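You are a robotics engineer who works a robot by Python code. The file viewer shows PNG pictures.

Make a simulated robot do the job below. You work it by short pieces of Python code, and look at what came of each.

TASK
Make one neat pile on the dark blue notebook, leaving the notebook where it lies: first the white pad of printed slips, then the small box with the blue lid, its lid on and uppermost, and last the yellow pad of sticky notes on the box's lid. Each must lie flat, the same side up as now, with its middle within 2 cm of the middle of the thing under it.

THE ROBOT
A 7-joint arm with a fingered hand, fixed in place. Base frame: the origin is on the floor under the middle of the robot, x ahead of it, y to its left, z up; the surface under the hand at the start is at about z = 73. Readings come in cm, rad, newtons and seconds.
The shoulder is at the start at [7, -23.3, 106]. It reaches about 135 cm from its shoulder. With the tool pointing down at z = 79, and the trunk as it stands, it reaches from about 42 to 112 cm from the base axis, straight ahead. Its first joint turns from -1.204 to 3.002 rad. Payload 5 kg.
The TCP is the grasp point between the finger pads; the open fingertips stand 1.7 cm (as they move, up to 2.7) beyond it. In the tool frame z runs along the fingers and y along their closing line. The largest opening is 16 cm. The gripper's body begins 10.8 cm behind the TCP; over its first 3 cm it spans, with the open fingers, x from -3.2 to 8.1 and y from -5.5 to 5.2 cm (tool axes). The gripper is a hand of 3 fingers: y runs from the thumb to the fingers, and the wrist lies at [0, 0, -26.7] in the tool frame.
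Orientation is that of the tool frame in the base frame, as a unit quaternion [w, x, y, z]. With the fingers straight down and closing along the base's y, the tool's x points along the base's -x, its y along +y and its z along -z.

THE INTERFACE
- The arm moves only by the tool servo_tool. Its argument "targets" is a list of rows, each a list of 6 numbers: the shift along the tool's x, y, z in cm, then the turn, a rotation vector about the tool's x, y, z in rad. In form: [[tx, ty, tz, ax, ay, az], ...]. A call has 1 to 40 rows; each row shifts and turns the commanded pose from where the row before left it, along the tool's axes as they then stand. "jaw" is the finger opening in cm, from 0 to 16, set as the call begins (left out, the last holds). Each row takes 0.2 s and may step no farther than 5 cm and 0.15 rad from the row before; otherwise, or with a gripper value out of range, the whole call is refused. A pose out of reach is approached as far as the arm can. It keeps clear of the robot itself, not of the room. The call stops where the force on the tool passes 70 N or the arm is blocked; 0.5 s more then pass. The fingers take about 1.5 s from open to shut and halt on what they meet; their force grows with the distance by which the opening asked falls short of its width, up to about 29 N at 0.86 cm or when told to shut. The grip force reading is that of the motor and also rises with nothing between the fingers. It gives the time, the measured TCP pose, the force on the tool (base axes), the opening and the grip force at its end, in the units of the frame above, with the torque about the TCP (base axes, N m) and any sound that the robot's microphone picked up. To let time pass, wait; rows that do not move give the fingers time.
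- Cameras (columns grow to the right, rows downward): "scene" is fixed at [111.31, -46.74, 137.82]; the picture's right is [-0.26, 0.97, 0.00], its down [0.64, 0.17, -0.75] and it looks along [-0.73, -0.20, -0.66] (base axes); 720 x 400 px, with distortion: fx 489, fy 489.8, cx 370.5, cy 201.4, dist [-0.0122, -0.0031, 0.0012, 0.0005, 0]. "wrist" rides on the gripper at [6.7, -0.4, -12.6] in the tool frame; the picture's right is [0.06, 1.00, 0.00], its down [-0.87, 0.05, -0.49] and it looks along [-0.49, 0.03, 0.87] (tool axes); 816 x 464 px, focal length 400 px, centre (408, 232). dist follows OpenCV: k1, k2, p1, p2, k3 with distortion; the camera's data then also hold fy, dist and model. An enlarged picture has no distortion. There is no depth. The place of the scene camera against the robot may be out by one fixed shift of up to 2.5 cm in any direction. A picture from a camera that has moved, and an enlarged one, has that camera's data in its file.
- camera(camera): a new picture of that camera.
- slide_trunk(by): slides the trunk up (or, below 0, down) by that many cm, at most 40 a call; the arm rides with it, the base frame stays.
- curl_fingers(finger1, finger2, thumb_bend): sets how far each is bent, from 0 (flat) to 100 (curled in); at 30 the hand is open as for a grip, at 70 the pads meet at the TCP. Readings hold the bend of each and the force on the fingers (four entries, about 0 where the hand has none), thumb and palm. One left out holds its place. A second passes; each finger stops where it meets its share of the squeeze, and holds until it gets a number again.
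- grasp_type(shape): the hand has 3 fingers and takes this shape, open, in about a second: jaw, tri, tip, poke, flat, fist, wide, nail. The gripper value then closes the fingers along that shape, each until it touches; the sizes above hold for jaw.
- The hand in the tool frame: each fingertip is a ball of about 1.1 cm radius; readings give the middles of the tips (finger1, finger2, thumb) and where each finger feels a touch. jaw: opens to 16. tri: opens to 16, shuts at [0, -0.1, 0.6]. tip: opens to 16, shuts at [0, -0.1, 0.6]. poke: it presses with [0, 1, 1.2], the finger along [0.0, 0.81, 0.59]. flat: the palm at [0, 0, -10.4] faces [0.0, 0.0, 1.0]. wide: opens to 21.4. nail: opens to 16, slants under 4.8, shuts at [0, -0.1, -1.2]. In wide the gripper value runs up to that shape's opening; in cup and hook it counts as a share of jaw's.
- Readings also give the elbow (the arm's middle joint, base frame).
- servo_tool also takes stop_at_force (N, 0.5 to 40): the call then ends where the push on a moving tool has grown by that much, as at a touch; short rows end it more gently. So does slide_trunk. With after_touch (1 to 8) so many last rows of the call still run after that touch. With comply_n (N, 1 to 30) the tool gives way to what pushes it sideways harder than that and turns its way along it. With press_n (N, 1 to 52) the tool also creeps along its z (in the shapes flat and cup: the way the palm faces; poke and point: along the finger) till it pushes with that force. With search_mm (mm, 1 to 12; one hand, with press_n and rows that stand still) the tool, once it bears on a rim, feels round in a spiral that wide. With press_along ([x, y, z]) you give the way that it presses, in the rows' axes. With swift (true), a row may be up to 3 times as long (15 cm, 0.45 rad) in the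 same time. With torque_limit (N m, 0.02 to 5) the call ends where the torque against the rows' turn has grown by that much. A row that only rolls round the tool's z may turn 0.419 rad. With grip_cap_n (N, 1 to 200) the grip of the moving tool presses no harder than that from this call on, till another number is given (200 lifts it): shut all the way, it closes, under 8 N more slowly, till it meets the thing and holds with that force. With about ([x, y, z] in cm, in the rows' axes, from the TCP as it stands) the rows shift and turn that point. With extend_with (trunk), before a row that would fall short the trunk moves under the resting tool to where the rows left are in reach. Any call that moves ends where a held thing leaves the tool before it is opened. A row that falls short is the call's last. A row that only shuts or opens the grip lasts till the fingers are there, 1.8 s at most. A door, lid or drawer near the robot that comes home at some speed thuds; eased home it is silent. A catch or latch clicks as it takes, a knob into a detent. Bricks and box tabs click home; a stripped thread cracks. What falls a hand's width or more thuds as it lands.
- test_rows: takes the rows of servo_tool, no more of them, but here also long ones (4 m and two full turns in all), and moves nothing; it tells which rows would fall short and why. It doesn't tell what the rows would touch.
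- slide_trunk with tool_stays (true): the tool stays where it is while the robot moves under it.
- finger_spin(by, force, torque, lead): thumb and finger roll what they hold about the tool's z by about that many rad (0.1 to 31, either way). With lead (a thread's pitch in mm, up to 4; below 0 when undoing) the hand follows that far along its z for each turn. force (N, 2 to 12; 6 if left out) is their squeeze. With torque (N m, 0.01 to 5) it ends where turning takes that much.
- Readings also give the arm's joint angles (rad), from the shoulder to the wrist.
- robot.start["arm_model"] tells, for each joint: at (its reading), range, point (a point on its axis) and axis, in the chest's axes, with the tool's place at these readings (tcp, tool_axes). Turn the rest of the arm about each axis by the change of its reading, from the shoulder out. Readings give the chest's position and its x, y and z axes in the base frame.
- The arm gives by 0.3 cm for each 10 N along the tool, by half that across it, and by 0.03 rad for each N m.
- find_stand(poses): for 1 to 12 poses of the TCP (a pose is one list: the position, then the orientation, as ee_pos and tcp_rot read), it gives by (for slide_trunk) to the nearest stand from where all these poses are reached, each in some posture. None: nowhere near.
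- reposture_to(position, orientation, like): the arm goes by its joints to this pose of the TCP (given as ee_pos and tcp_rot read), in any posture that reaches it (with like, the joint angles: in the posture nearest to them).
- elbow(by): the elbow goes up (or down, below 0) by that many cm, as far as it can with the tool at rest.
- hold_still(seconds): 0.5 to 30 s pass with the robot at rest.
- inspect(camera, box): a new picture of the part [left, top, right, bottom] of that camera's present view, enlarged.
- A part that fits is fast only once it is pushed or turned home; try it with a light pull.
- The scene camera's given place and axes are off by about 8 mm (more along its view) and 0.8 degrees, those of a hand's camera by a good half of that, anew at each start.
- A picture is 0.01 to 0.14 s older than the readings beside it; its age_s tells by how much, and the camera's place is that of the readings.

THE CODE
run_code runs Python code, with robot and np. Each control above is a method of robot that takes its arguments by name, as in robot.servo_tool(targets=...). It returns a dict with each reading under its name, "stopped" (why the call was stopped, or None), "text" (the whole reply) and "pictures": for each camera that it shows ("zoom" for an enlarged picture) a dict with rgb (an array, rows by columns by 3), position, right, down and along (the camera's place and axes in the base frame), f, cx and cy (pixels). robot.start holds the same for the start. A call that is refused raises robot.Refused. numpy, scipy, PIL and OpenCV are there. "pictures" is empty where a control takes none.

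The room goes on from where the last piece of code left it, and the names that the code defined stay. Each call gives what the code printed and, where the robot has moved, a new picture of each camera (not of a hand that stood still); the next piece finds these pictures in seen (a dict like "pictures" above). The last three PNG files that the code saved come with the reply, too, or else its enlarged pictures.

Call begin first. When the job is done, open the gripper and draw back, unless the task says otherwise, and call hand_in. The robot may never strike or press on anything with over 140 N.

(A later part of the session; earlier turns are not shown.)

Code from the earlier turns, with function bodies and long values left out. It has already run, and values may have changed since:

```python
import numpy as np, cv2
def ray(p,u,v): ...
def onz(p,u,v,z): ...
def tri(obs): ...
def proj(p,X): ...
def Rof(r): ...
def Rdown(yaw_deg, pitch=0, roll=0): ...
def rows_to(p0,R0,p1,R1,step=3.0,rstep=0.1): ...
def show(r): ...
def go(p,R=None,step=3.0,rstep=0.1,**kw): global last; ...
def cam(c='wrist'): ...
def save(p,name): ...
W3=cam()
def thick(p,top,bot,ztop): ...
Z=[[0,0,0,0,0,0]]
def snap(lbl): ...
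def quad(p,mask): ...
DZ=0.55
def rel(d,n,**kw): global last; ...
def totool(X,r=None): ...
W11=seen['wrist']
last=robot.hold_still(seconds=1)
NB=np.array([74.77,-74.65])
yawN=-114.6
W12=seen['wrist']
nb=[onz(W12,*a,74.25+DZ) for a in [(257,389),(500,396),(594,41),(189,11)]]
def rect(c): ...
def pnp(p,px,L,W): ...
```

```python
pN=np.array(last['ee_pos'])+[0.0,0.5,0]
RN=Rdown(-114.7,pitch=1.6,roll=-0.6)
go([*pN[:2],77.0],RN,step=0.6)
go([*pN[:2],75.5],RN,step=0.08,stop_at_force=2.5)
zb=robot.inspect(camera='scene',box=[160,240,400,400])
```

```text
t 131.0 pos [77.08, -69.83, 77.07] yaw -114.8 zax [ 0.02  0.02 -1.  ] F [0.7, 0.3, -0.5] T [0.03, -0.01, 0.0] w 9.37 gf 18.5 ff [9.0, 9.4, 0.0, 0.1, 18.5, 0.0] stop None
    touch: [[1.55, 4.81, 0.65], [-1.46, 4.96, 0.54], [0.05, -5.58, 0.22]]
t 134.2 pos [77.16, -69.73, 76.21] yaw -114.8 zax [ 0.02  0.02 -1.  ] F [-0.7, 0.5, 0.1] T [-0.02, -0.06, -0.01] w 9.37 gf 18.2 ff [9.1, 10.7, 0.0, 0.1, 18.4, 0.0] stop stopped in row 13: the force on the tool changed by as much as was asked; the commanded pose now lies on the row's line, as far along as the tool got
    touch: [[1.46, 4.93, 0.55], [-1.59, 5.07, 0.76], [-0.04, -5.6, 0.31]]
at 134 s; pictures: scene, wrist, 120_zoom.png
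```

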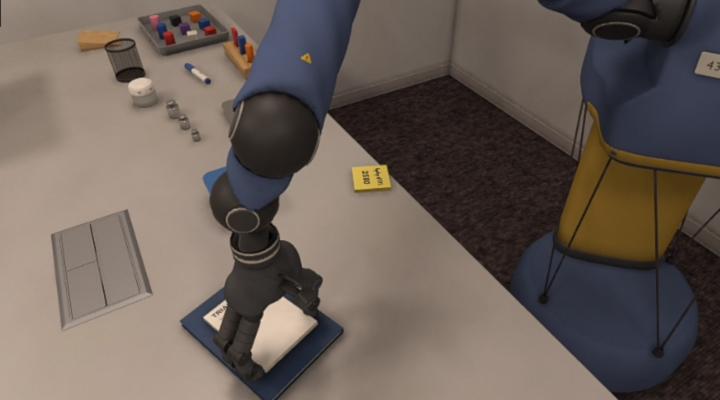

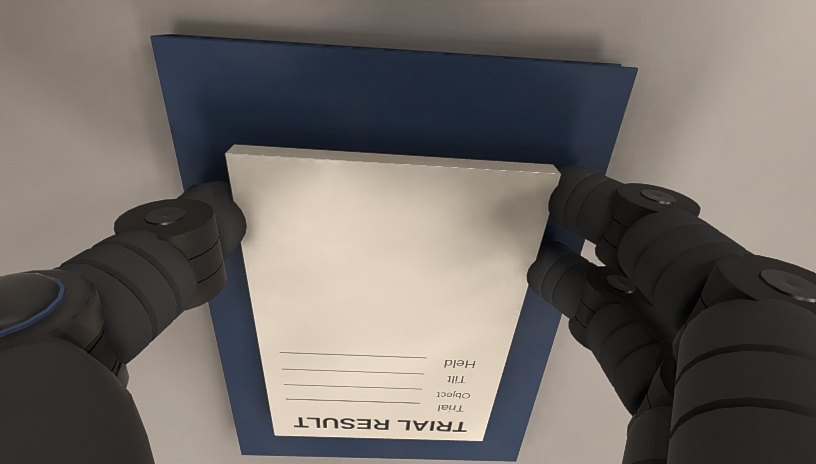

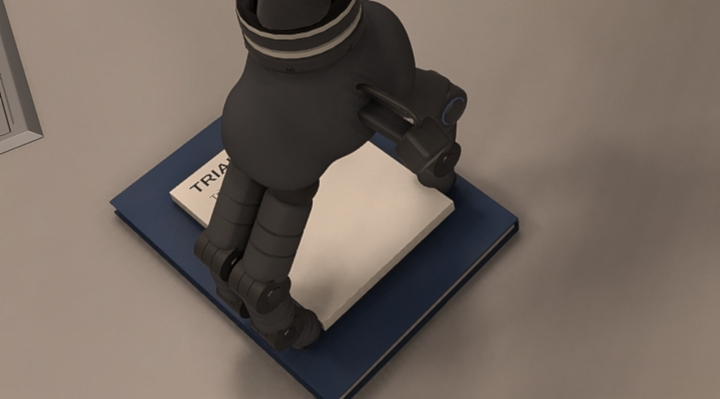

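```python
rel([0,0,0.06],1)
for cap in (8,4,2):
    last=robot.servo_tool(targets=Z*4,grip_cap_n=cap);show(last)
    if last['stopped']:break
last=robot.servo_tool(targets=Z*4,jaw=11.3);show(last)
rel([0,0,3],6)
go([*(np.array([74.3,-74.1])+7*np.array([0.42,0.906])),86],Rdown(-114.7))
W13=cam()
zb=robot.inspect(camera='scene',box=[160,240,400,400])
```

```text
t 134.6 pos [77.15, -69.61, 76.12] yaw -114.9 zax [ 0.01  0.02 -1.  ] F [0.8, 1.4, -1.9] T [0.02, -0.07, -0.03] w 9.37 gf 18.1 ff [9.0, 9.5, 0.0, 0.1, 18.5, 0.0] stop None
    touch: [[1.48, 4.87, 0.59], [-1.56, 4.91, 0.52], [0.01, -5.64, 0.29]]
t 135.8 pos [77.16, -69.61, 76.14] yaw -115.0 zax [ 0.02  0.02 -1.  ] F [0.0, -1.3, -1.1] T [0.05, -0.02, 0.0] w 9.45 gf 8.0 ff [5.0, 5.3, 0.0, 0.0, 10.2, 0.0] stop None
    touch: [[1.56, 4.78, 0.62], [-1.5, 4.74, 0.66], [0.05, -5.67, 0.3]]
t 136.7 pos [77.16, -69.61, 76.14] yaw -114.9 zax [ 0.01  0.02 -1.  ] F [1.0, 0.4, -1.5] T [0.03, 0.01, -0.02] w 9.5 gf 4.1 ff [3.4, 3.0, 0.0, 0.0, 6.3, 0.0] stop None
    touch: [[1.55, 4.77, 0.59], [-1.52, 4.84, 0.52], [0.03, -5.72, 0.36]]
t 137.7 pos [77.16, -69.61, 76.15] yaw -114.9 zax [ 0.01  0.02 -1.  ] F [0.2, 0.2, -0.6] T [0.01, 0.01, -0.01] w 9.58 gf 1.7 ff [1.9, 2.4, 0.0, 0.0, 4.4, 0.0] stop None
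    touch: [[1.51, 4.77, 0.64], [-1.47, 4.81, 0.62], [0.04, -5.69, 0.32]]
t 139.7 pos [77.16, -69.61, 76.17] yaw -114.9 zax [ 0.01  0.02 -1.  ] F [0.3, -0.9, 0.3] T [0.01, -0.01, 0.01] w 11.18 gf 0.1 ff [0.0, 0.1, 0.1, 0.0, 0.1, 0.0] stop None
t 141.2 pos [77.1, -69.76, 79.26] yaw -114.8 zax [ 0.01  0.02 -1.  ] F [0.3, -0.2, -0.6] T [-0.02, 0.04, -0.02] w 11.18 gf 0.1 ff [0.1, 0.1, 0.0, 0.0, 0.0, 0.0] stop None
t 142.3 pos [77.06, -67.63, 86.07] yaw -114.9 zax [ 0.01  0.   -1.  ] F [0.4, 0.3, -0.5] T [-0.01, 0.01, 0.0] w 11.18 gf 0.1 ff [0.0, 0.0, 0.0, 0.0, 0.0, 0.1] stop None
at 142 s; pictures: scene, wrist, 130_zoom.png
```

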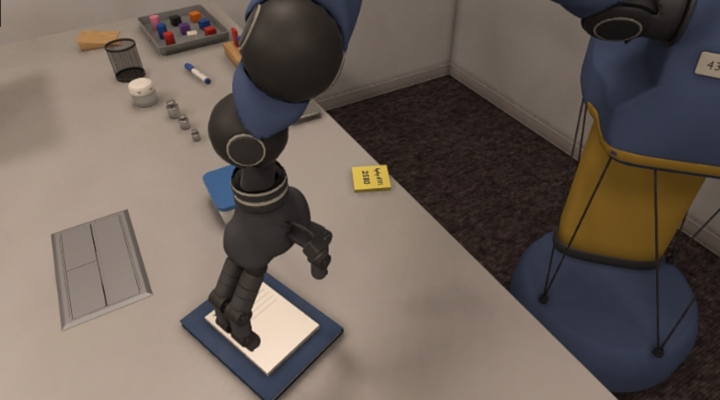

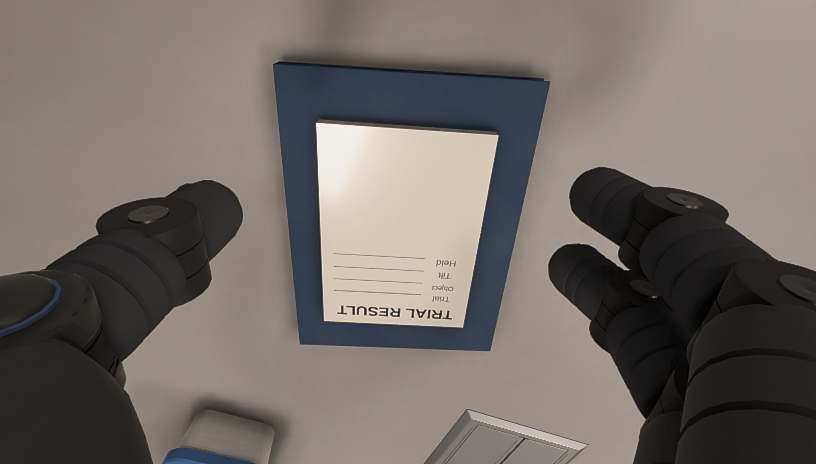

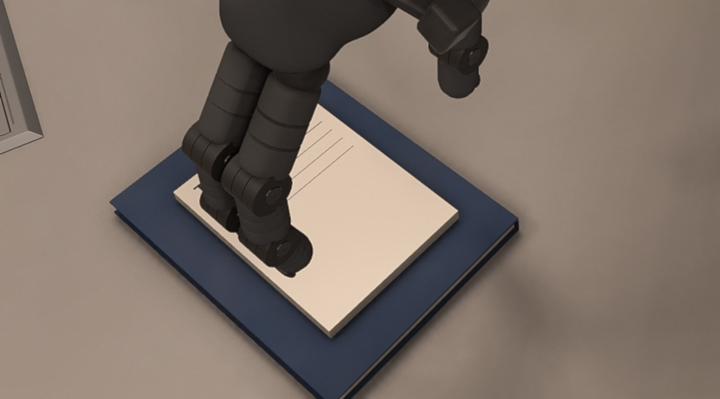

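```python
cn=rect([onz(W13,*a,74.35+DZ) for a in [(300,344),(490,351),(550,82),(273,65)]])
cw=rect([onz(W13,*a,75.15+DZ) for a in [(324,321),(463,327),(498,134),(316,123)]])
last=robot.servo_tool(targets=Z,jaw=13,grip_cap_n=15)
go([65,-80,94],Rdown(-40))
go([44,-95,92],Rdown(45))
W14=cam()
zb=robot.inspect(camera='scene',box=[180,150,290,235])
```

```text
cen [ 74.39 -74.2   74.9 ] L 20.99 W 15.51 angL 65.3 angW -24.5
cen [ 74.28 -73.95  75.7 ] L 14.87 W 10.53 angL 64.8 angW -24.7
t 146.5 pos [65.02, -80.03, 93.93] yaw -39.5 zax [ 0.  0. -1.] F [-0.6, 0.6, -0.8] T [0.02, -0.02, 0.0] w 12.77 gf 0.1 ff [0.0, 0.0, 0.0, 0.0, 0.1, 0.0] stop None
t 150.0 pos [43.94, -94.92, 92.13] yaw 44.9 zax [ 0.   -0.01 -1.  ] F [-0.2, 0.8, -0.8] T [0.0, 0.0, 0.03] w 12.77 gf 0.1 ff [0.1, 0.0, 0.1, 0.0, 0.0, 0.0] stop None
at 150 s; pictures: scene, wrist, 136_zoom.png
```

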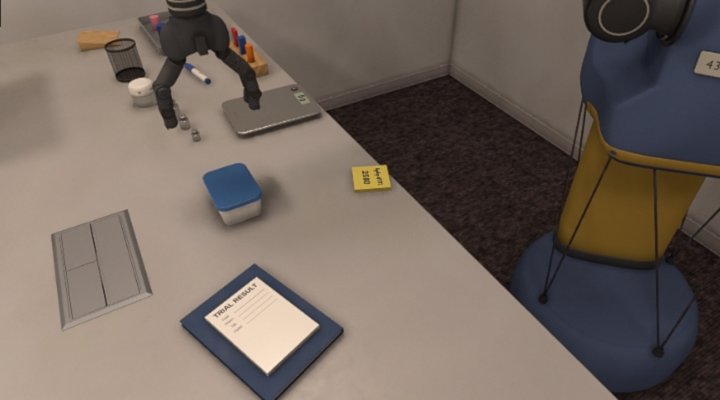

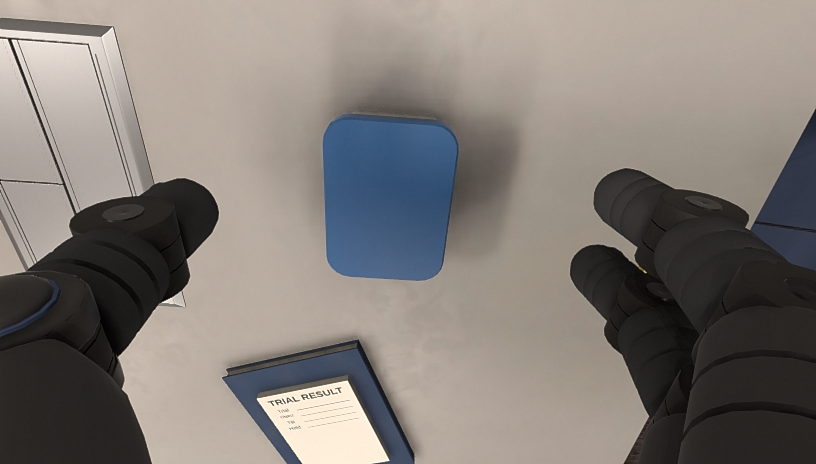

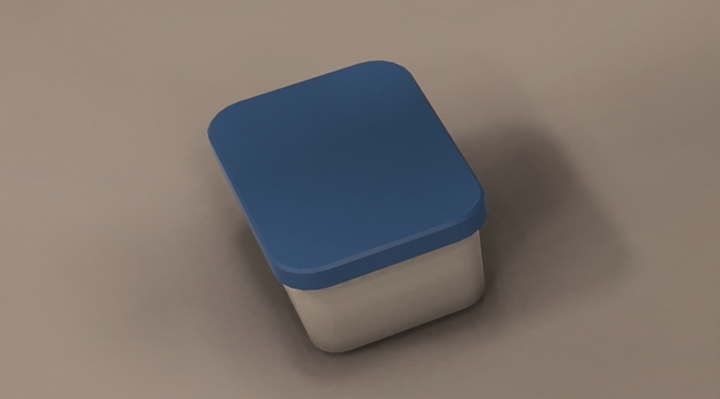

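```python
ZB=zb['pictures']['zoom']
def bluemask(p,seed):
    h=cv2.cvtColor(p['rgb'],cv2.COLOR_RGB2HSV)
    m=((h[...,0]>95)&(h[...,0]<120)&(h[...,1]>80)).astype(np.uint8)
    n,l=cv2.connectedComponents(m);return (l==l[seed[1],seed[0]]).astype(np.uint8)
def contour(m):
    cs,_=cv2.findContours(m,cv2.RETR_EXTERNAL,cv2.CHAIN_APPROX_NONE);return max(cs,key=cv2.contourArea)[:,0,:]
def backrect(p,seed,z,maskf=bluemask):
    c=contour(maskf(p,seed))[::2]
    P=np.array([onz(p,u,v,z)[:2] for u,v in c],np.float32)
    return cv2.minAreaRect(P)
for z in (77.5,78.5,79.5,80.5):
    print(z,[np.round(np.r_[r[0],r[1],r[2]],2) for r in (backrect(W14,(390,200),z),backrect(W3,(350,190),z))])
print(thick(ZB,(380,250),(381,268),79),thick(ZB,(380,250),(400,333),79))
```

```text
77.5 [array([ 49.47, -91.16,  13.18,   9.45,  44.57]), array([ 49.35, -92.15,  13.04,   9.55,  44.72])]
78.5 [array([ 49.11, -91.47,  12.7 ,   9.11,  44.57]), array([ 48.87, -92.02,  12.59,   9.23,  44.72])]
79.5 [array([ 48.74, -91.79,  12.21,   8.76,  44.57]), array([ 48.38, -91.9 ,  12.15,   8.9 ,  44.72])]
80.5 [array([ 48.37, -92.1 ,  11.73,   8.41,  44.57]), array([ 47.9 , -91.77,  11.7 ,   8.57,  44.72])]
(np.float64(0.89), np.float64(3.0865868192217936)) (np.float64(4.43), np.float64(0.45868598702120317))
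at 150 s; pictures: none, as the robot has not moved
```

```python
RB=Rdown(44.6)
pb=np.array([48.8,-91.7])+0.15*np.array([-0.70,0.71])
go([*pb,84],RB,step=2)
W15=cam();print(backrect(W15,(400,150),79.2))
go([*pb,79],RB,step=1)
go([*pb,75.9],RB,step=0.4,stop_at_force=4)
zb=robot.inspect(camera='scene',box=[170,130,310,235])
```

```text
t 151.4 pos [48.73, -91.53, 84.0] yaw 44.3 zax [-0.  0. -1.] F [0.5, -0.4, 0.2] T [0.01, -0.04, 0.01] w 12.77 gf 0.0 ff [0.0, 0.1, 0.1, 0.0, 0.0, 0.0] stop None
((48.843421936035156, -91.68049621582031), (12.346498489379883, 8.892281532287598), 44.527469635009766)
t 153.0 pos [48.8, -91.68, 78.91] yaw 44.8 zax [-0.    0.01 -1.  ] F [1.0, 0.7, -0.6] T [0.01, 0.02, -0.01] w 12.77 gf 0.0 ff [0.1, 0.0, 0.0, 0.0, 0.0, 0.0] stop None
t 155.0 pos [48.68, -91.57, 75.84] yaw 44.3 zax [ 0.  0. -1.] F [0.5, -0.1, -0.8] T [0.0, -0.01, 0.01] w 12.77 gf 0.0 ff [0.1, 0.0, 0.0, 0.0, 0.1, 0.1] stop None
at 155 s; pictures: scene, wrist, 142_zoom.png
```

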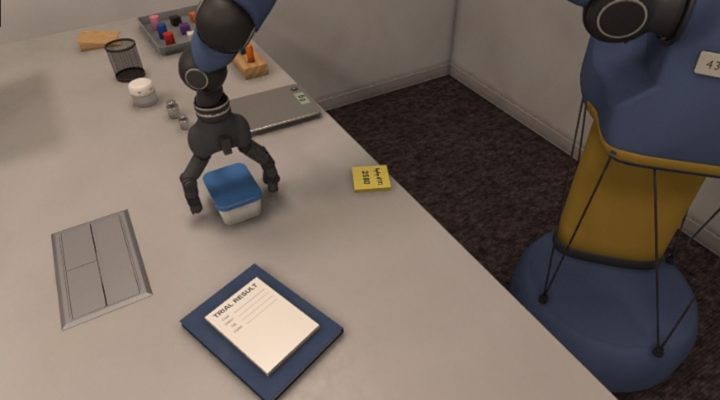

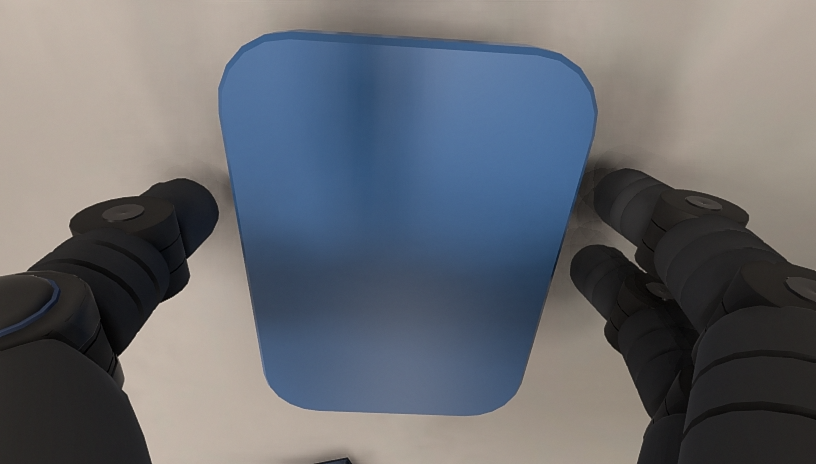

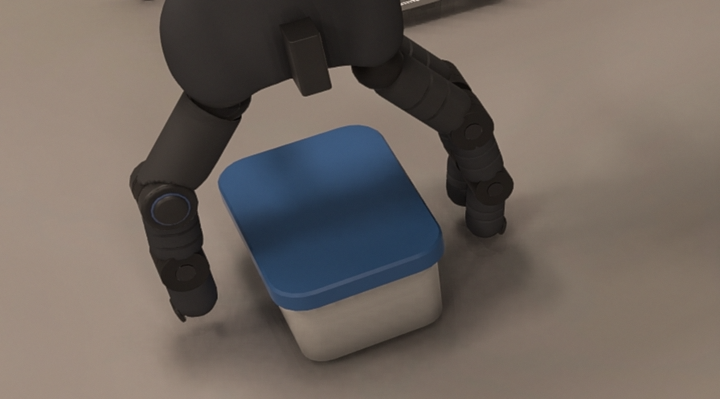

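```python
last=robot.servo_tool(targets=Z*10,jaw=6,grip_cap_n=12);show(last);print(last['fingertips'],last.get('mean force'))
zb=robot.inspect(camera='scene',box=[170,130,310,235])
```

```text
t 158.5 pos [48.68, -91.55, 75.87] yaw 44.3 zax [ 0.  0. -1.] F [0.0, 0.8, -0.1] T [0.03, 0.01, 0.02] w 7.43 gf 12.1 ff [6.8, 6.5, 0.0, 0.0, 12.8, 0.1] stop None
    touch: [[1.48, 3.53, 0.49], [-1.49, 3.59, 0.52], [-0.05, -4.79, -2.03]]
    heard: pop
[[1.42, 4.4, 0.63], [-1.51, 4.42, 0.68], [-0.07, -5.45, 0.48]] [-0.04, -0.01, 0.32]
at 159 s; pictures: scene, wrist, 145_zoom.png
```

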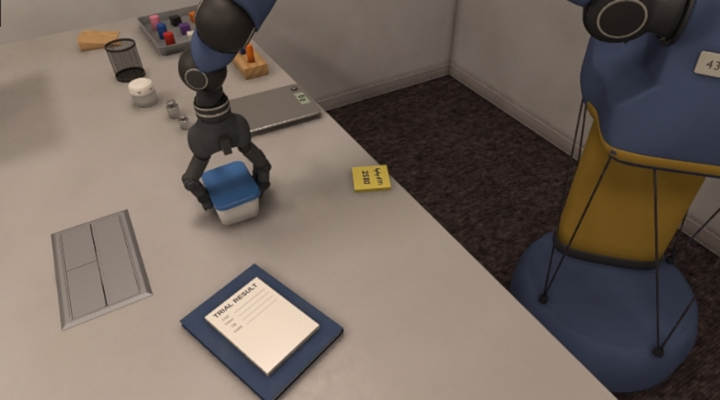

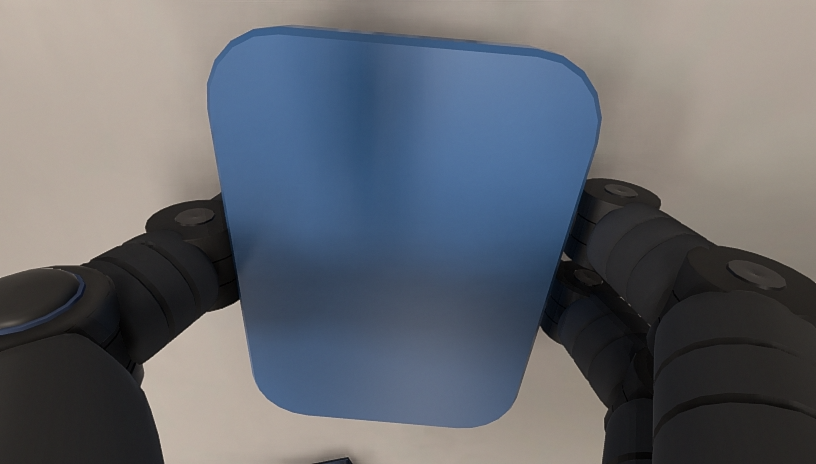

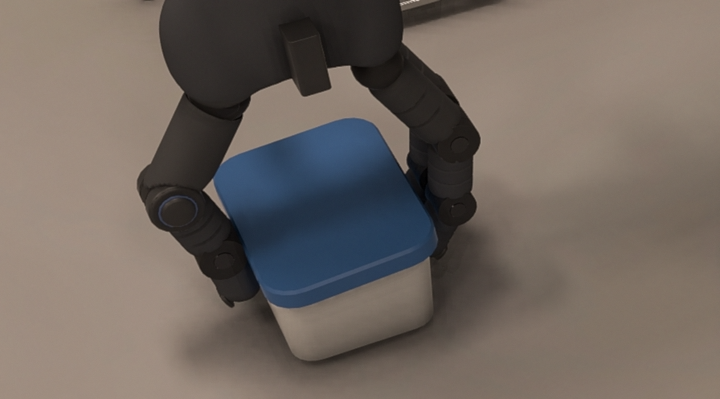

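```python
print(last['text'])
zc=robot.inspect(camera='scene',box=[180,150,290,235])['pictures']['zoom']
last=robot.servo_tool(targets=Z*8,jaw=12.5);show(last)
zd=robot.inspect(camera='scene',box=[180,150,290,235])['pictures']['zoom']
save(np.vstack([ZB['rgb'],zc['rgb'],zd['rgb']]),'lid.png')
```

```text
time: 158.5
ee_pos: [48.68, -91.55, 75.87]
tcp_rot: [0.001, -0.377, 0.926, 0.0]
force: [0.0, 0.8, -0.1]
mean force: [-0.04, -0.01, 0.32]
torque: [0.03, 0.01, 0.02]
width: 7.43
gripper_force: 12.1
shape: jaw
bend: [53.0, 53.0, 50.0]
finger forces: [6.8, 6.5, 0.0, 0.0, 12.8, 0.1]
fingertips: [[1.42, 4.4, 0.63], [-1.51, 4.42, 0.68], [-0.07, -5.45, 0.48]]
touch: [[1.48, 3.53, 0.49], [-1.49, 3.59, 0.52], [-0.05, -4.79, -2.03]]
joint angles: [-0.25, 2.241, -0.623, 1.614, -0.609, 0.604, -0.545]
elbow: [18.19, -69.06, 137.48]
joints allow a turn about the tool's z of: [3.84, -2.967]
trunk travel left (down, up): [-45.0, 49.0]
chest position: [0.28, -0.7, 106.06]
chest axes: [[1.0, 0.0, -0.0024], [0.0, 1.0, 0.0065], [0.0024, -0.0065, 1.0]]
heard: pop
t 161.5 pos [48.69, -91.56, 75.86] yaw 44.3 zax [ 0.  0. -1.] F [0.4, 0.6, -0.6] T [0.02, -0.02, 0.04] w 12.51 gf 0.1 ff [0.1, 0.1, 0.0, 0.0, 0.0, 0.1] stop None
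at 162 s; pictures: scene, wrist, lid.png
```

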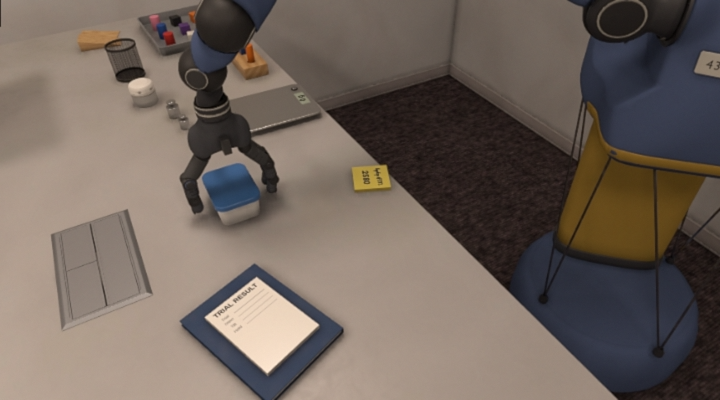

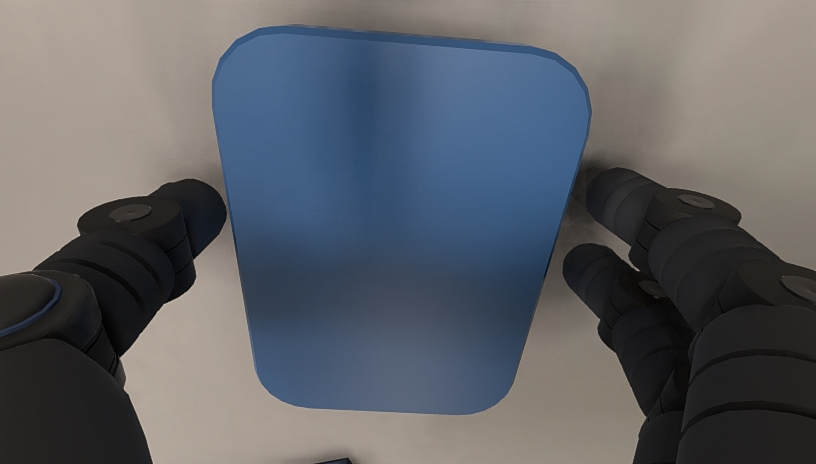

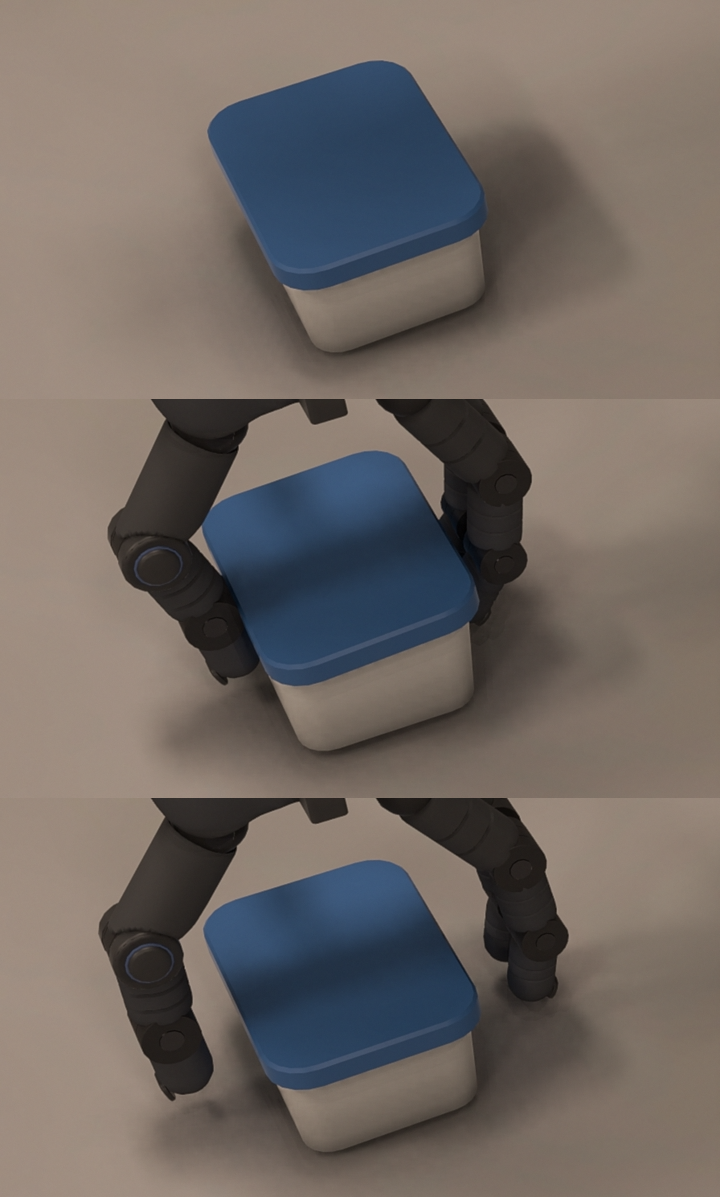

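```python
W16=seen['wrist'];rb=backrect(W16,(400,150),79.2);print(rb)
rel([0,0,8],8)
last=robot.servo_tool(targets=Z*8,jaw=2,grip_cap_n=30);show(last);print(last['fingertips'])
pb=np.array([48.9,-91.8])
go([*pb,81.5],RB,step=1)
go([*pb,79.5],RB,step=0.15,stop_at_force=3)
for f in (8,15):
    last=robot.servo_tool(targets=Z*8,press_n=f);show(last);print(last['fingertips'],last.get('mean force'))
    if 'heard' in last['text']:break
zb=robot.inspect(camera='scene',box=[170,130,310,235])
```

```text
((48.83550262451172, -91.87561798095703), (12.196061134338379, 8.779518127441406), 43.720523834228516)
t 163.5 pos [48.55, -91.29, 83.93] yaw 44.3 zax [ 0. -0. -1.] F [0.0, 0.0, 0.3] T [-0.01, 0.01, 0.0] w 12.51 gf 0.0 ff [0.0, 0.0, 0.0, 0.0, 0.0, 0.0] stop None
t 167.1 pos [48.53, -91.29, 83.9] yaw 44.3 zax [ 0.  0. -1.] F [0.1, 0.2, 0.3] T [0.0, -0.01, -0.02] w 2.01 gf 0.1 ff [0.0, 0.0, 0.1, 0.0, 0.1, 0.0] stop None
[[1.59, 2.0, 0.61], [-1.46, 2.0, 0.55], [0.0, -2.18, 0.56]]
t 168.1 pos [48.94, -91.95, 81.46] yaw 44.8 zax [ 0.  0. -1.] F [-0.4, -0.4, 0.3] T [0.05, 0.01, 0.01] w 2.01 gf 0.1 ff [0.0, 0.0, 0.0, 0.0, 0.1, 0.0] stop None
t 171.0 pos [49.0, -91.93, 80.38] yaw 44.8 zax [ 0.  0. -1.] F [-0.5, 0.2, 0.0] T [0.02, -0.02, 0.01] w 2.04 gf 0.2 ff [0.1, 0.5, 0.0, 0.0, 0.2, 0.0] stop stopped in row 12: the force on the tool changed by as much as was asked; the commanded pose now lies on the row's line, as far along as the tool got
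    touch: [-, [-1.23, 1.83, 1.96], -]
t 173.0 pos [49.03, -91.9, 80.39] yaw 44.8 zax [ 0. -0. -1.] F [-0.3, 1.6, 7.4] T [-0.03, 0.09, -0.01] w 2.0 gf 0.1 ff [5.1, 0.1, 0.0, 0.1, 2.9, 0.1] stop None
    touch: [[1.51, 1.82, 1.91], -, [0.02, -2.5, 1.89]]
[[1.45, 1.94, 0.69], [-1.54, 2.08, 0.59], [0.0, -2.18, 0.56]] [-0.28, 0.6, 7.71]
t 174.9 pos [49.0, -91.93, 80.27] yaw 44.9 zax [ 0.  0. -1.] F [-1.0, 0.4, 16.4] T [0.04, 0.03, 0.0] w 1.93 gf 0.1 ff [2.9, 6.4, 0.0, 0.0, 7.3, 0.0] stop None
    touch: [[1.75, 1.77, 1.76], [-1.33, 1.87, 1.86], [0.2, -2.51, 1.93]]
[[1.48, 2.01, 0.66], [-1.42, 2.03, 0.55], [0.0, -2.18, 0.56]] [-0.9, 0.71, 14.56]
at 175 s; pictures: scene, wrist, 157_zoom.png
```

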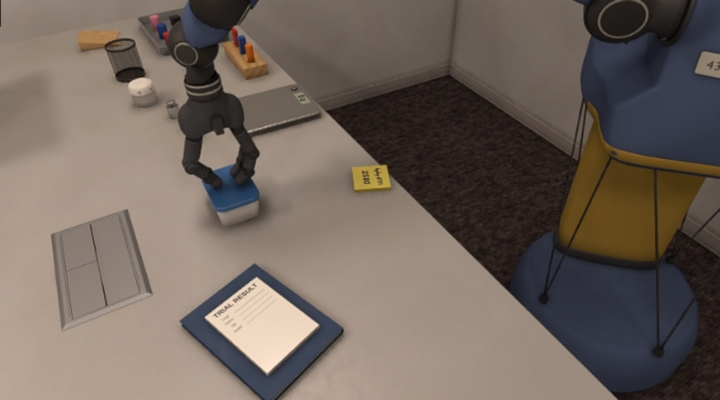

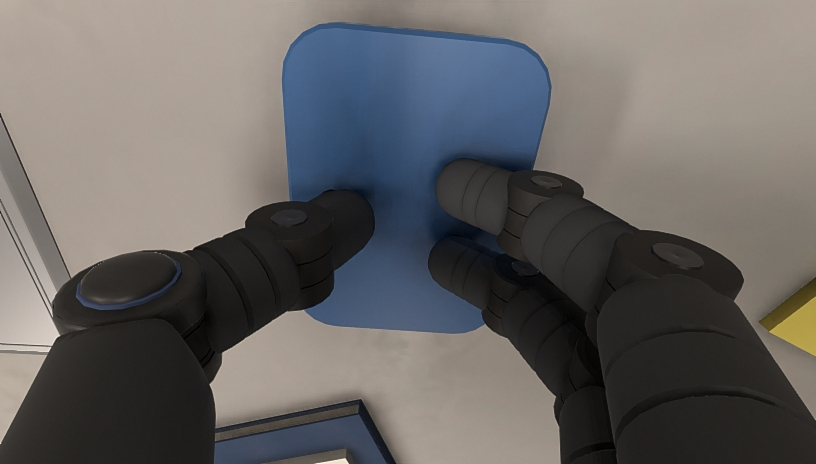

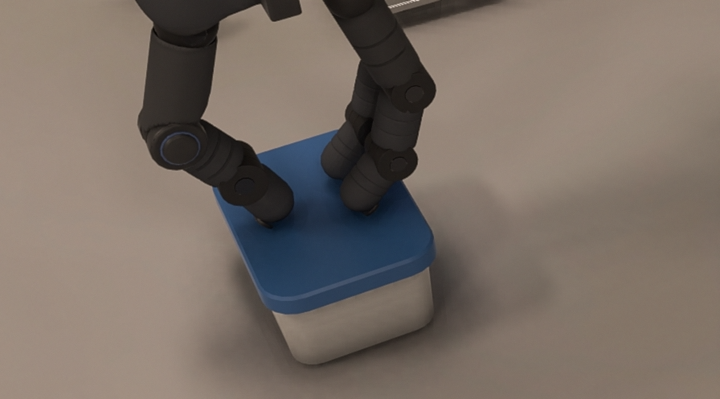

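```python
for f in (22,30,38):
    last=robot.servo_tool(targets=Z*8,press_n=f);show(last);print(last['fingertips'],last.get('mean force'))
    if 'heard' in last['text']:break
zb=robot.inspect(camera='scene',box=[180,150,290,235])
```

```text
t 177.0 pos [49.0, -91.93, 80.25] yaw 44.8 zax [ 0.01 -0.   -1.  ] F [-1.0, 0.4, 20.6] T [-0.13, 0.0, 0.01] w 2.11 gf 0.0 ff [6.0, 3.5, 0.0, 0.1, 11.2, 0.0] stop None
    touch: [[1.7, 1.85, 1.79], [-1.36, 1.91, 1.8], [0.22, -2.44, 1.75]]
[[1.54, 2.13, 0.6], [-1.55, 2.11, 0.63], [0.0, -2.18, 0.56]] [-1.56, 0.53, 21.35]
t 179.1 pos [48.98, -91.9, 80.3] yaw 44.8 zax [ 0.   -0.01 -1.  ] F [-1.4, 1.5, 31.5] T [-0.09, 0.14, -0.04] w 1.8 gf 0.0 ff [14.4, 3.0, 0.0, 0.0, 13.7, 0.0] stop None
    touch: [[1.48, 1.91, 1.94], [-1.54, 1.91, 1.92], [-0.08, -2.41, 1.87]]
[[1.54, 2.1, 0.72], [-1.55, 2.11, 0.63], [0.0, -2.18, 0.56]] [-0.86, 0.99, 29.11]
t 180.9 pos [48.97, -91.89, 80.27] yaw 44.8 zax [ 0.01 -0.   -1.  ] F [-2.5, 1.9, 37.5] T [0.05, 0.09, 0.04] w 1.98 gf 0.1 ff [13.1, 10.1, 0.0, 0.1, 14.4, 0.0] stop None
    touch: [[1.51, 1.82, 1.77], [-1.49, 1.76, 1.86], [0.07, -2.47, 1.92]]
[[1.47, 2.01, 0.63], [-1.44, 2.04, 0.64], [0.0, -2.18, 0.56]] [-1.78, 1.31, 37.18]
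at 181 s; pictures: scene, wrist, 162_zoom.png
```

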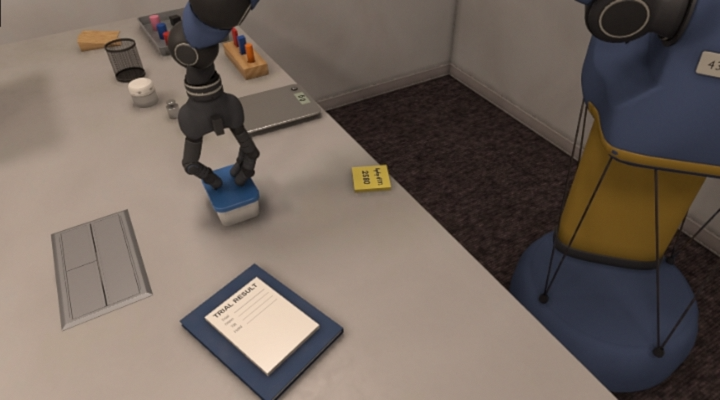

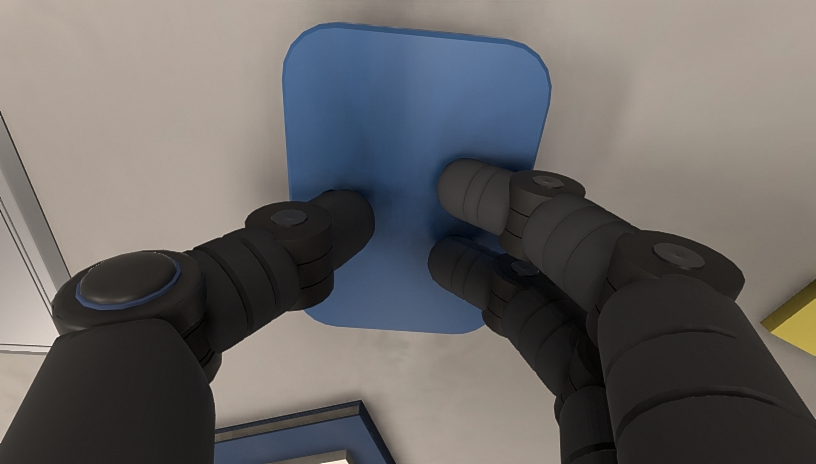

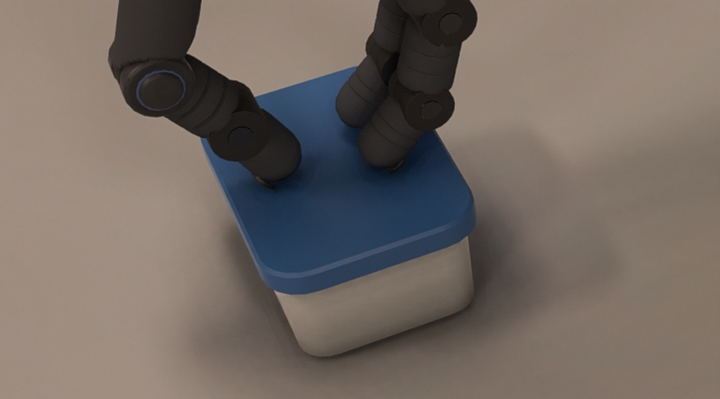

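```python
rel([0,0,3.0],6)
last=robot.servo_tool(targets=Z*6,jaw=11);show(last)
W17=cam();rb=backrect(W17,(400,150),78.45+DZ+0.1);print(rb)
RB=Rdown(rb[2],roll=-0.6);yb=RB.apply([0,1,0])[:2]
pb=np.array(rb[0])+0.3*yb
go([*pb,80.5],RB,step=1)
go([*pb,78.5],RB,step=0.3,stop_at_force=3)
last=robot.servo_tool(targets=Z*12,jaw=7,grip_cap_n=5);show(last);print(last['fingertips'],last.get('mean force'))
ze=robot.inspect(camera='scene',box=[180,150,290,235])['pictures']['zoom']
```

```text
t 182.6 pos [49.13, -91.84, 81.57] yaw 44.9 zax [ 0. -0. -1.] F [0.6, 0.5, 0.2] T [-0.01, 0.01, 0.01] w 2.1 gf 0.1 ff [0.0, 0.0, 0.1, 0.1, 0.0, 0.0] stop None
    heard: snap
t 184.9 pos [49.13, -91.83, 81.54] yaw 44.8 zax [ 0. -0. -1.] F [-1.0, 0.2, -0.8] T [-0.01, -0.01, -0.03] w 10.71 gf 0.1 ff [0.0, 0.0, 0.0, 0.0, 0.0, 0.2] stop None
((49.19445037841797, -91.90402221679688), (12.438085556030273, 8.969030380249023), 43.45833206176758)
t 185.6 pos [48.84, -91.71, 80.63] yaw 43.5 zax [-0.01  0.01 -1.  ] F [-0.3, 0.0, 0.1] T [0.0, -0.03, 0.01] w 10.71 gf 0.0 ff [0.0, 0.1, 0.0, 0.0, 0.0, 0.0] stop None
t 187.7 pos [48.92, -91.79, 78.51] yaw 43.0 zax [-0.    0.01 -1.  ] F [-0.3, -0.4, -0.3] T [-0.03, 0.02, 0.0] w 10.71 gf 0.0 ff [0.0, 0.0, 0.1, 0.1, 0.0, 0.1] stop None
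t 190.9 pos [48.91, -91.72, 78.49] yaw 43.2 zax [-0.01  0.01 -1.  ] F [0.5, 0.4, 0.3] T [-0.01, -0.01, 0.03] w 8.57 gf 4.7 ff [2.4, 1.7, 0.0, 0.0, 4.2, 0.0] stop None
    touch: [[1.47, 4.13, 0.57], [-1.48, 4.17, 0.62], [-0.02, -4.79, 0.5]]
[[1.57, 4.89, 0.63], [-1.51, 5.11, 0.59], [-0.01, -5.79, 0.47]] [0.07, 0.09, 0.09]
at 191 s; pictures: scene, wrist, 170_zoom.png
```

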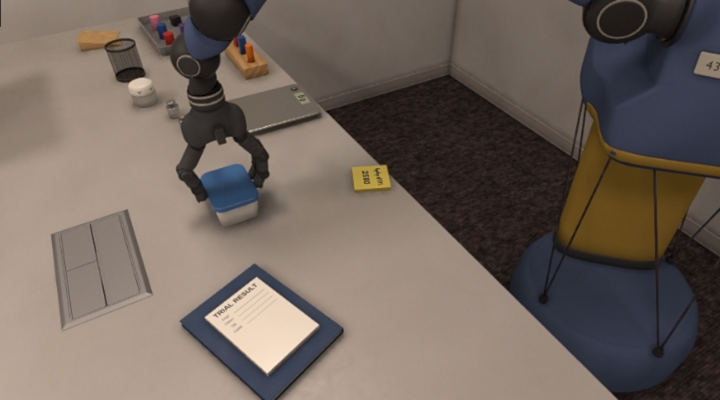

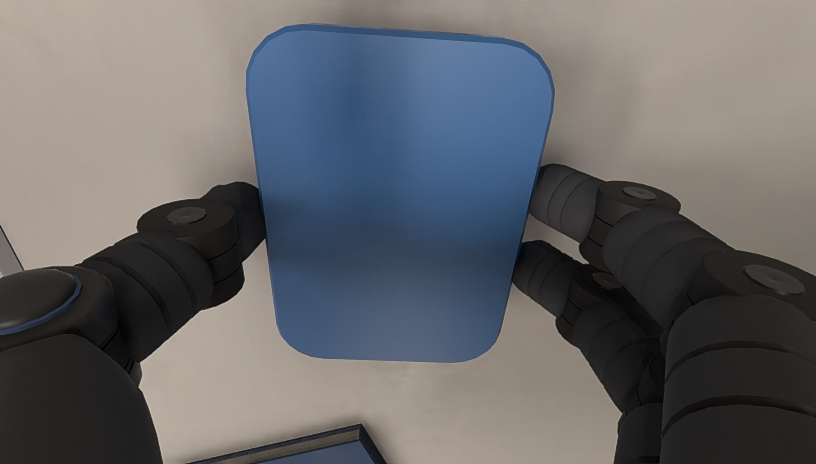

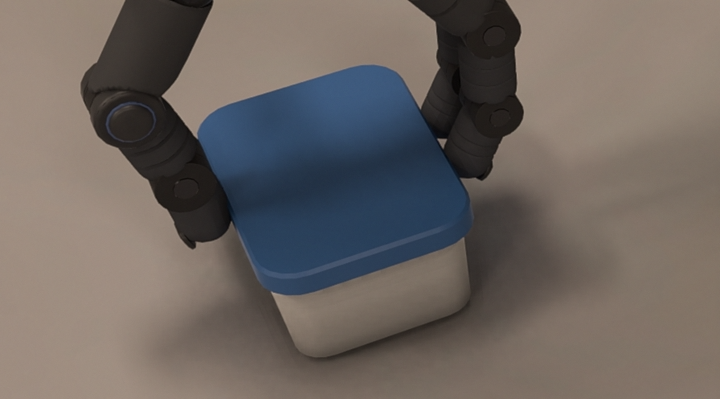

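```python
rel([0,0,0.6],6)
last=robot.hold_still(seconds=1.5);show(last);print(last.get('mean force'))
zf=robot.inspect(camera='scene',box=[180,150,290,235])['pictures']['zoom']
save(np.vstack([ze['rgb'],zf['rgb']]),'pull.png')
```

```text
t 192.5 pos [48.88, -91.7, 79.25] yaw 43.2 zax [-0.01  0.01 -1.  ] F [0.1, -0.9, -0.3] T [0.01, -0.02, 0.0] w 8.57 gf 4.6 ff [2.4, 1.8, 0.0, 0.0, 4.1, 0.0] stop None
    touch: [[1.51, 4.03, 0.58], [-1.44, 4.13, 0.58], [0.0, -4.82, 0.51]]
t 194.0 pos [48.88, -91.71, 79.24] yaw 43.2 zax [-0.01  0.01 -1.  ] F [-0.5, -0.6, 0.0] T [-0.01, -0.01, -0.02] w 8.57 gf 5.2 ff [2.4, 1.8, 0.0, 0.0, 4.3, 0.1] stop None
    touch: [[1.5, 4.06, 0.63], [-1.54, 4.21, 0.61], [0.04, -4.76, 0.51]]
[0.2, 0.0, -0.56]
at 194 s; pictures: scene, wrist, pull.png
```

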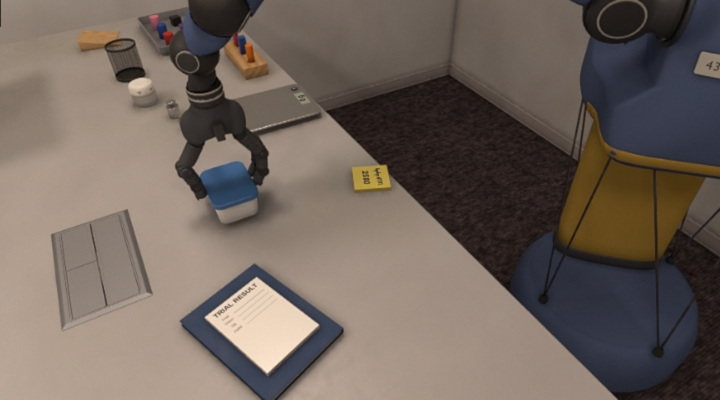

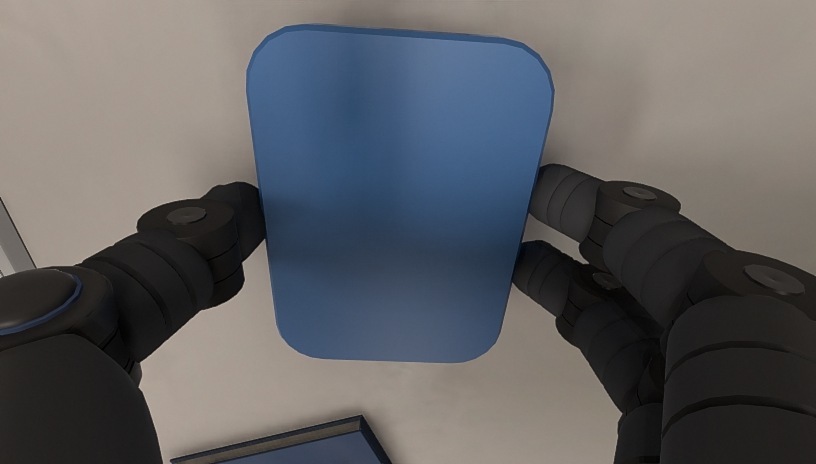

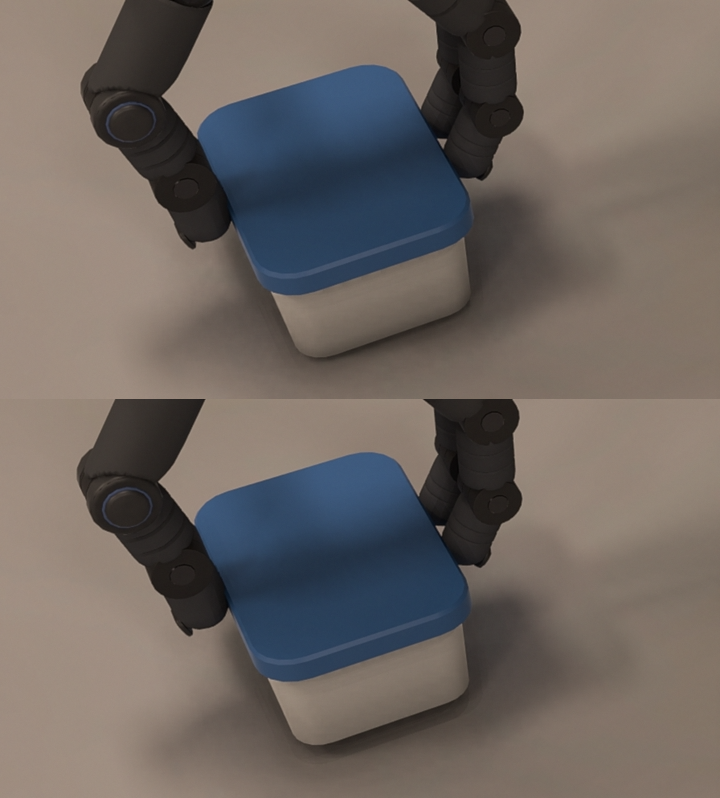

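```python
last=robot.servo_tool(targets=Z*3,grip_cap_n=8);show(last)
rel([0,0,3.5],10)
RB2=Rdown(65,roll=-0.6)
pw=np.array([74.45,-74.25])
pt=pw+RB2.apply([0,0.33,0])[:2]
go([*(pt-[2,4]),83],RB2,step=1.0,rstep=0.04)
W18=cam()
zb=robot.inspect(camera='scene',box=[160,220,400,400])
```

```text
t 194.7 pos [48.88, -91.7, 79.24] yaw 43.2 zax [-0.01  0.01 -1.  ] F [-0.7, -0.6, -0.8] T [-0.02, -0.01, 0.0] w 8.56 gf 8.1 ff [4.1, 3.0, 0.1, 0.0, 7.3, 0.0] stop None
    touch: [[1.43, 4.07, 0.57], [-1.45, 4.22, 0.61], [-0.02, -4.88, 0.48]]
t 197.2 pos [49.02, -91.81, 82.53] yaw 43.2 zax [-0.01  0.01 -1.  ] F [-0.1, 0.8, -0.6] T [0.01, 0.04, -0.05] w 8.56 gf 7.8 ff [4.1, 3.2, 0.0, 0.0, 7.2, 0.0] stop None
    touch: [[1.47, 4.12, 0.61], [-1.43, 4.27, 0.61], [-0.03, -4.8, 0.47]]
t 203.0 pos [72.09, -77.92, 83.1] yaw 65.0 zax [-0.01  0.01 -1.  ] F [-0.1, 0.4, -0.1] T [0.01, 0.0, 0.01] w 8.56 gf 8.4 ff [4.2, 3.0, 0.0, 0.1, 7.2, 0.0] stop None
    touch: [[1.48, 4.08, 0.6], [-1.51, 4.17, 0.59], [-0.01, -4.75, 0.55]]
at 203 s; pictures: scene, wrist, 180_zoom.png
```

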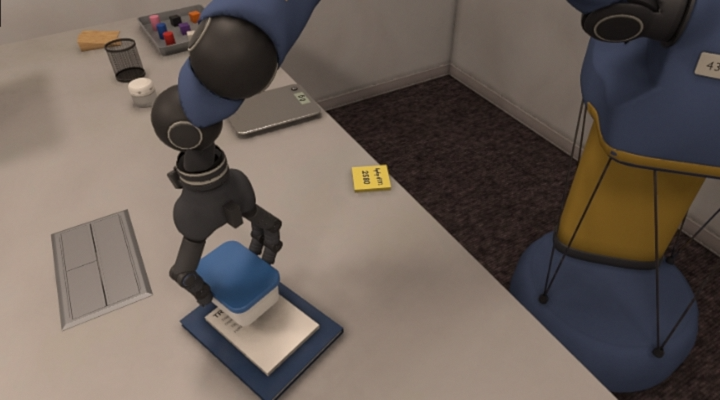

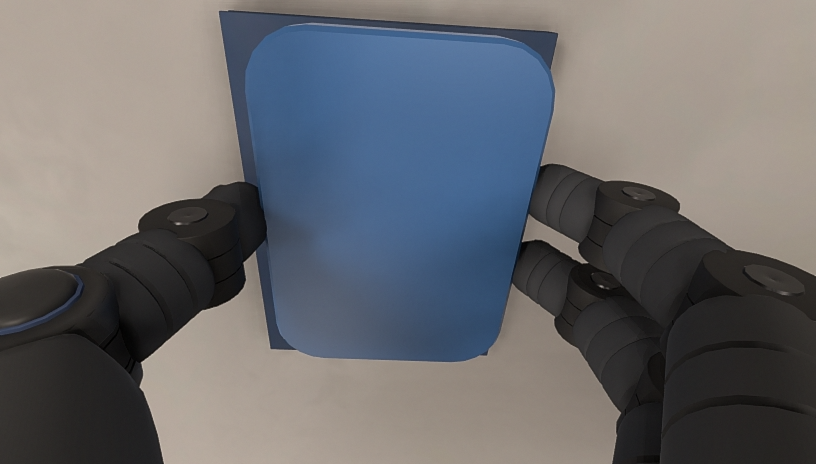

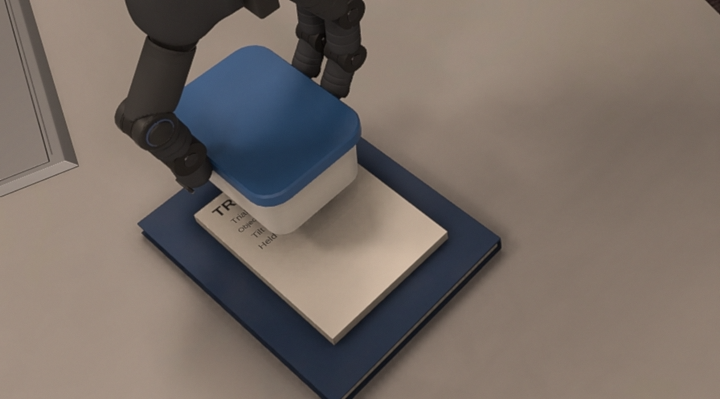

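```python
cn2=rect([onz(W18,*a,74.35+DZ) for a in [(271,348),(487,355),(558,33),(219,12)]])
zl=last['ee_pos'][2]-0.05+DZ
P={k:[totool(onz(W18,*a,zl)) for a in v] for k,v in dict(L=[(246,85),(275,320)],R=[(554,95),(501,330)],T=[(310,26),(500,37)],B=[(325,358),(455,362)]).items()}
print(P)
cx_=(np.mean(P['T'],0)[0]+np.mean(P['B'],0)[0])/2;cy_=(np.mean(P['L'],0)[1]+np.mean(P['R'],0)[1])/2;print(cx_,cy_)
tgt=cn2[:2]+0.5*(cw-cn)[:2]
pt=tgt-RB2.apply([cx_,cy_,0])[:2];print(tgt,pt)
go([*pt,82.5],RB2,step=1)
go([*pt,81.3],RB2,step=0.4)
go([*pt,80.0],RB2,step=0.08,stop_at_force=2)
zb=robot.inspect(camera='scene',box=[160,220,400,400])
```

```text
cen [ 74.92 -74.12  74.9 ] L 20.95 W 15.51 angL -114.8 angW 155.3
{'L': [array([ 4.33, -4.86, -0.56]), array([-4.47, -4.93, -0.53])], 'R': [array([ 4.59,  3.98, -0.48]), array([-4.54,  4.06, -0.44])], 'T': [array([ 5.94, -2.97, -0.55]), array([ 6.  ,  2.14, -0.5 ])], 'B': [array([-6.47, -3.06, -0.51]), array([-6.44,  2.42, -0.45])]}
-0.2434776943898469 -0.4397821490049916
[ 74.87 -74.  ] [ 74.36 -74.04]
t 204.4 pos [74.53, -74.04, 82.44] yaw 65.0 zax [-0.01  0.   -1.  ] F [0.3, 0.8, -0.2] T [-0.02, -0.01, 0.01] w 8.56 gf 7.7 ff [4.1, 3.1, 0.1, 0.0, 7.2, 0.0] stop None
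    touch: [[1.51, 4.08, 0.63], [-1.48, 4.13, 0.59], [0.02, -4.79, 0.55]]
t 205.3 pos [74.2, -74.23, 81.33] yaw 65.0 zax [-0.01  0.01 -1.  ] F [-0.3, 0.1, 0.0] T [0.02, -0.01, 0.01] w 8.56 gf 8.1 ff [4.2, 3.2, 0.0, 0.0, 7.2, 0.0] stop None
    touch: [[1.51, 4.08, 0.58], [-1.47, 4.23, 0.53], [-0.03, -4.76, 0.43]]
t 208.2 pos [74.18, -74.07, 80.57] yaw 65.0 zax [-0.01  0.01 -1.  ] F [0.0, 0.3, 0.2] T [0.0, -0.04, -0.02] w 8.55 gf 8.3 ff [4.3, 3.1, 0.0, 0.1, 7.4, 0.0] stop stopped in row 12: the force on the tool changed by as much as was asked; the commanded pose now lies on the row's line, as far along as the tool got
    touch: [[1.5, 4.0, 0.52], [-1.45, 4.19, 0.67], [0.04, -4.8, 0.51]]
at 208 s; pictures: scene, wrist, 185_zoom.png
```

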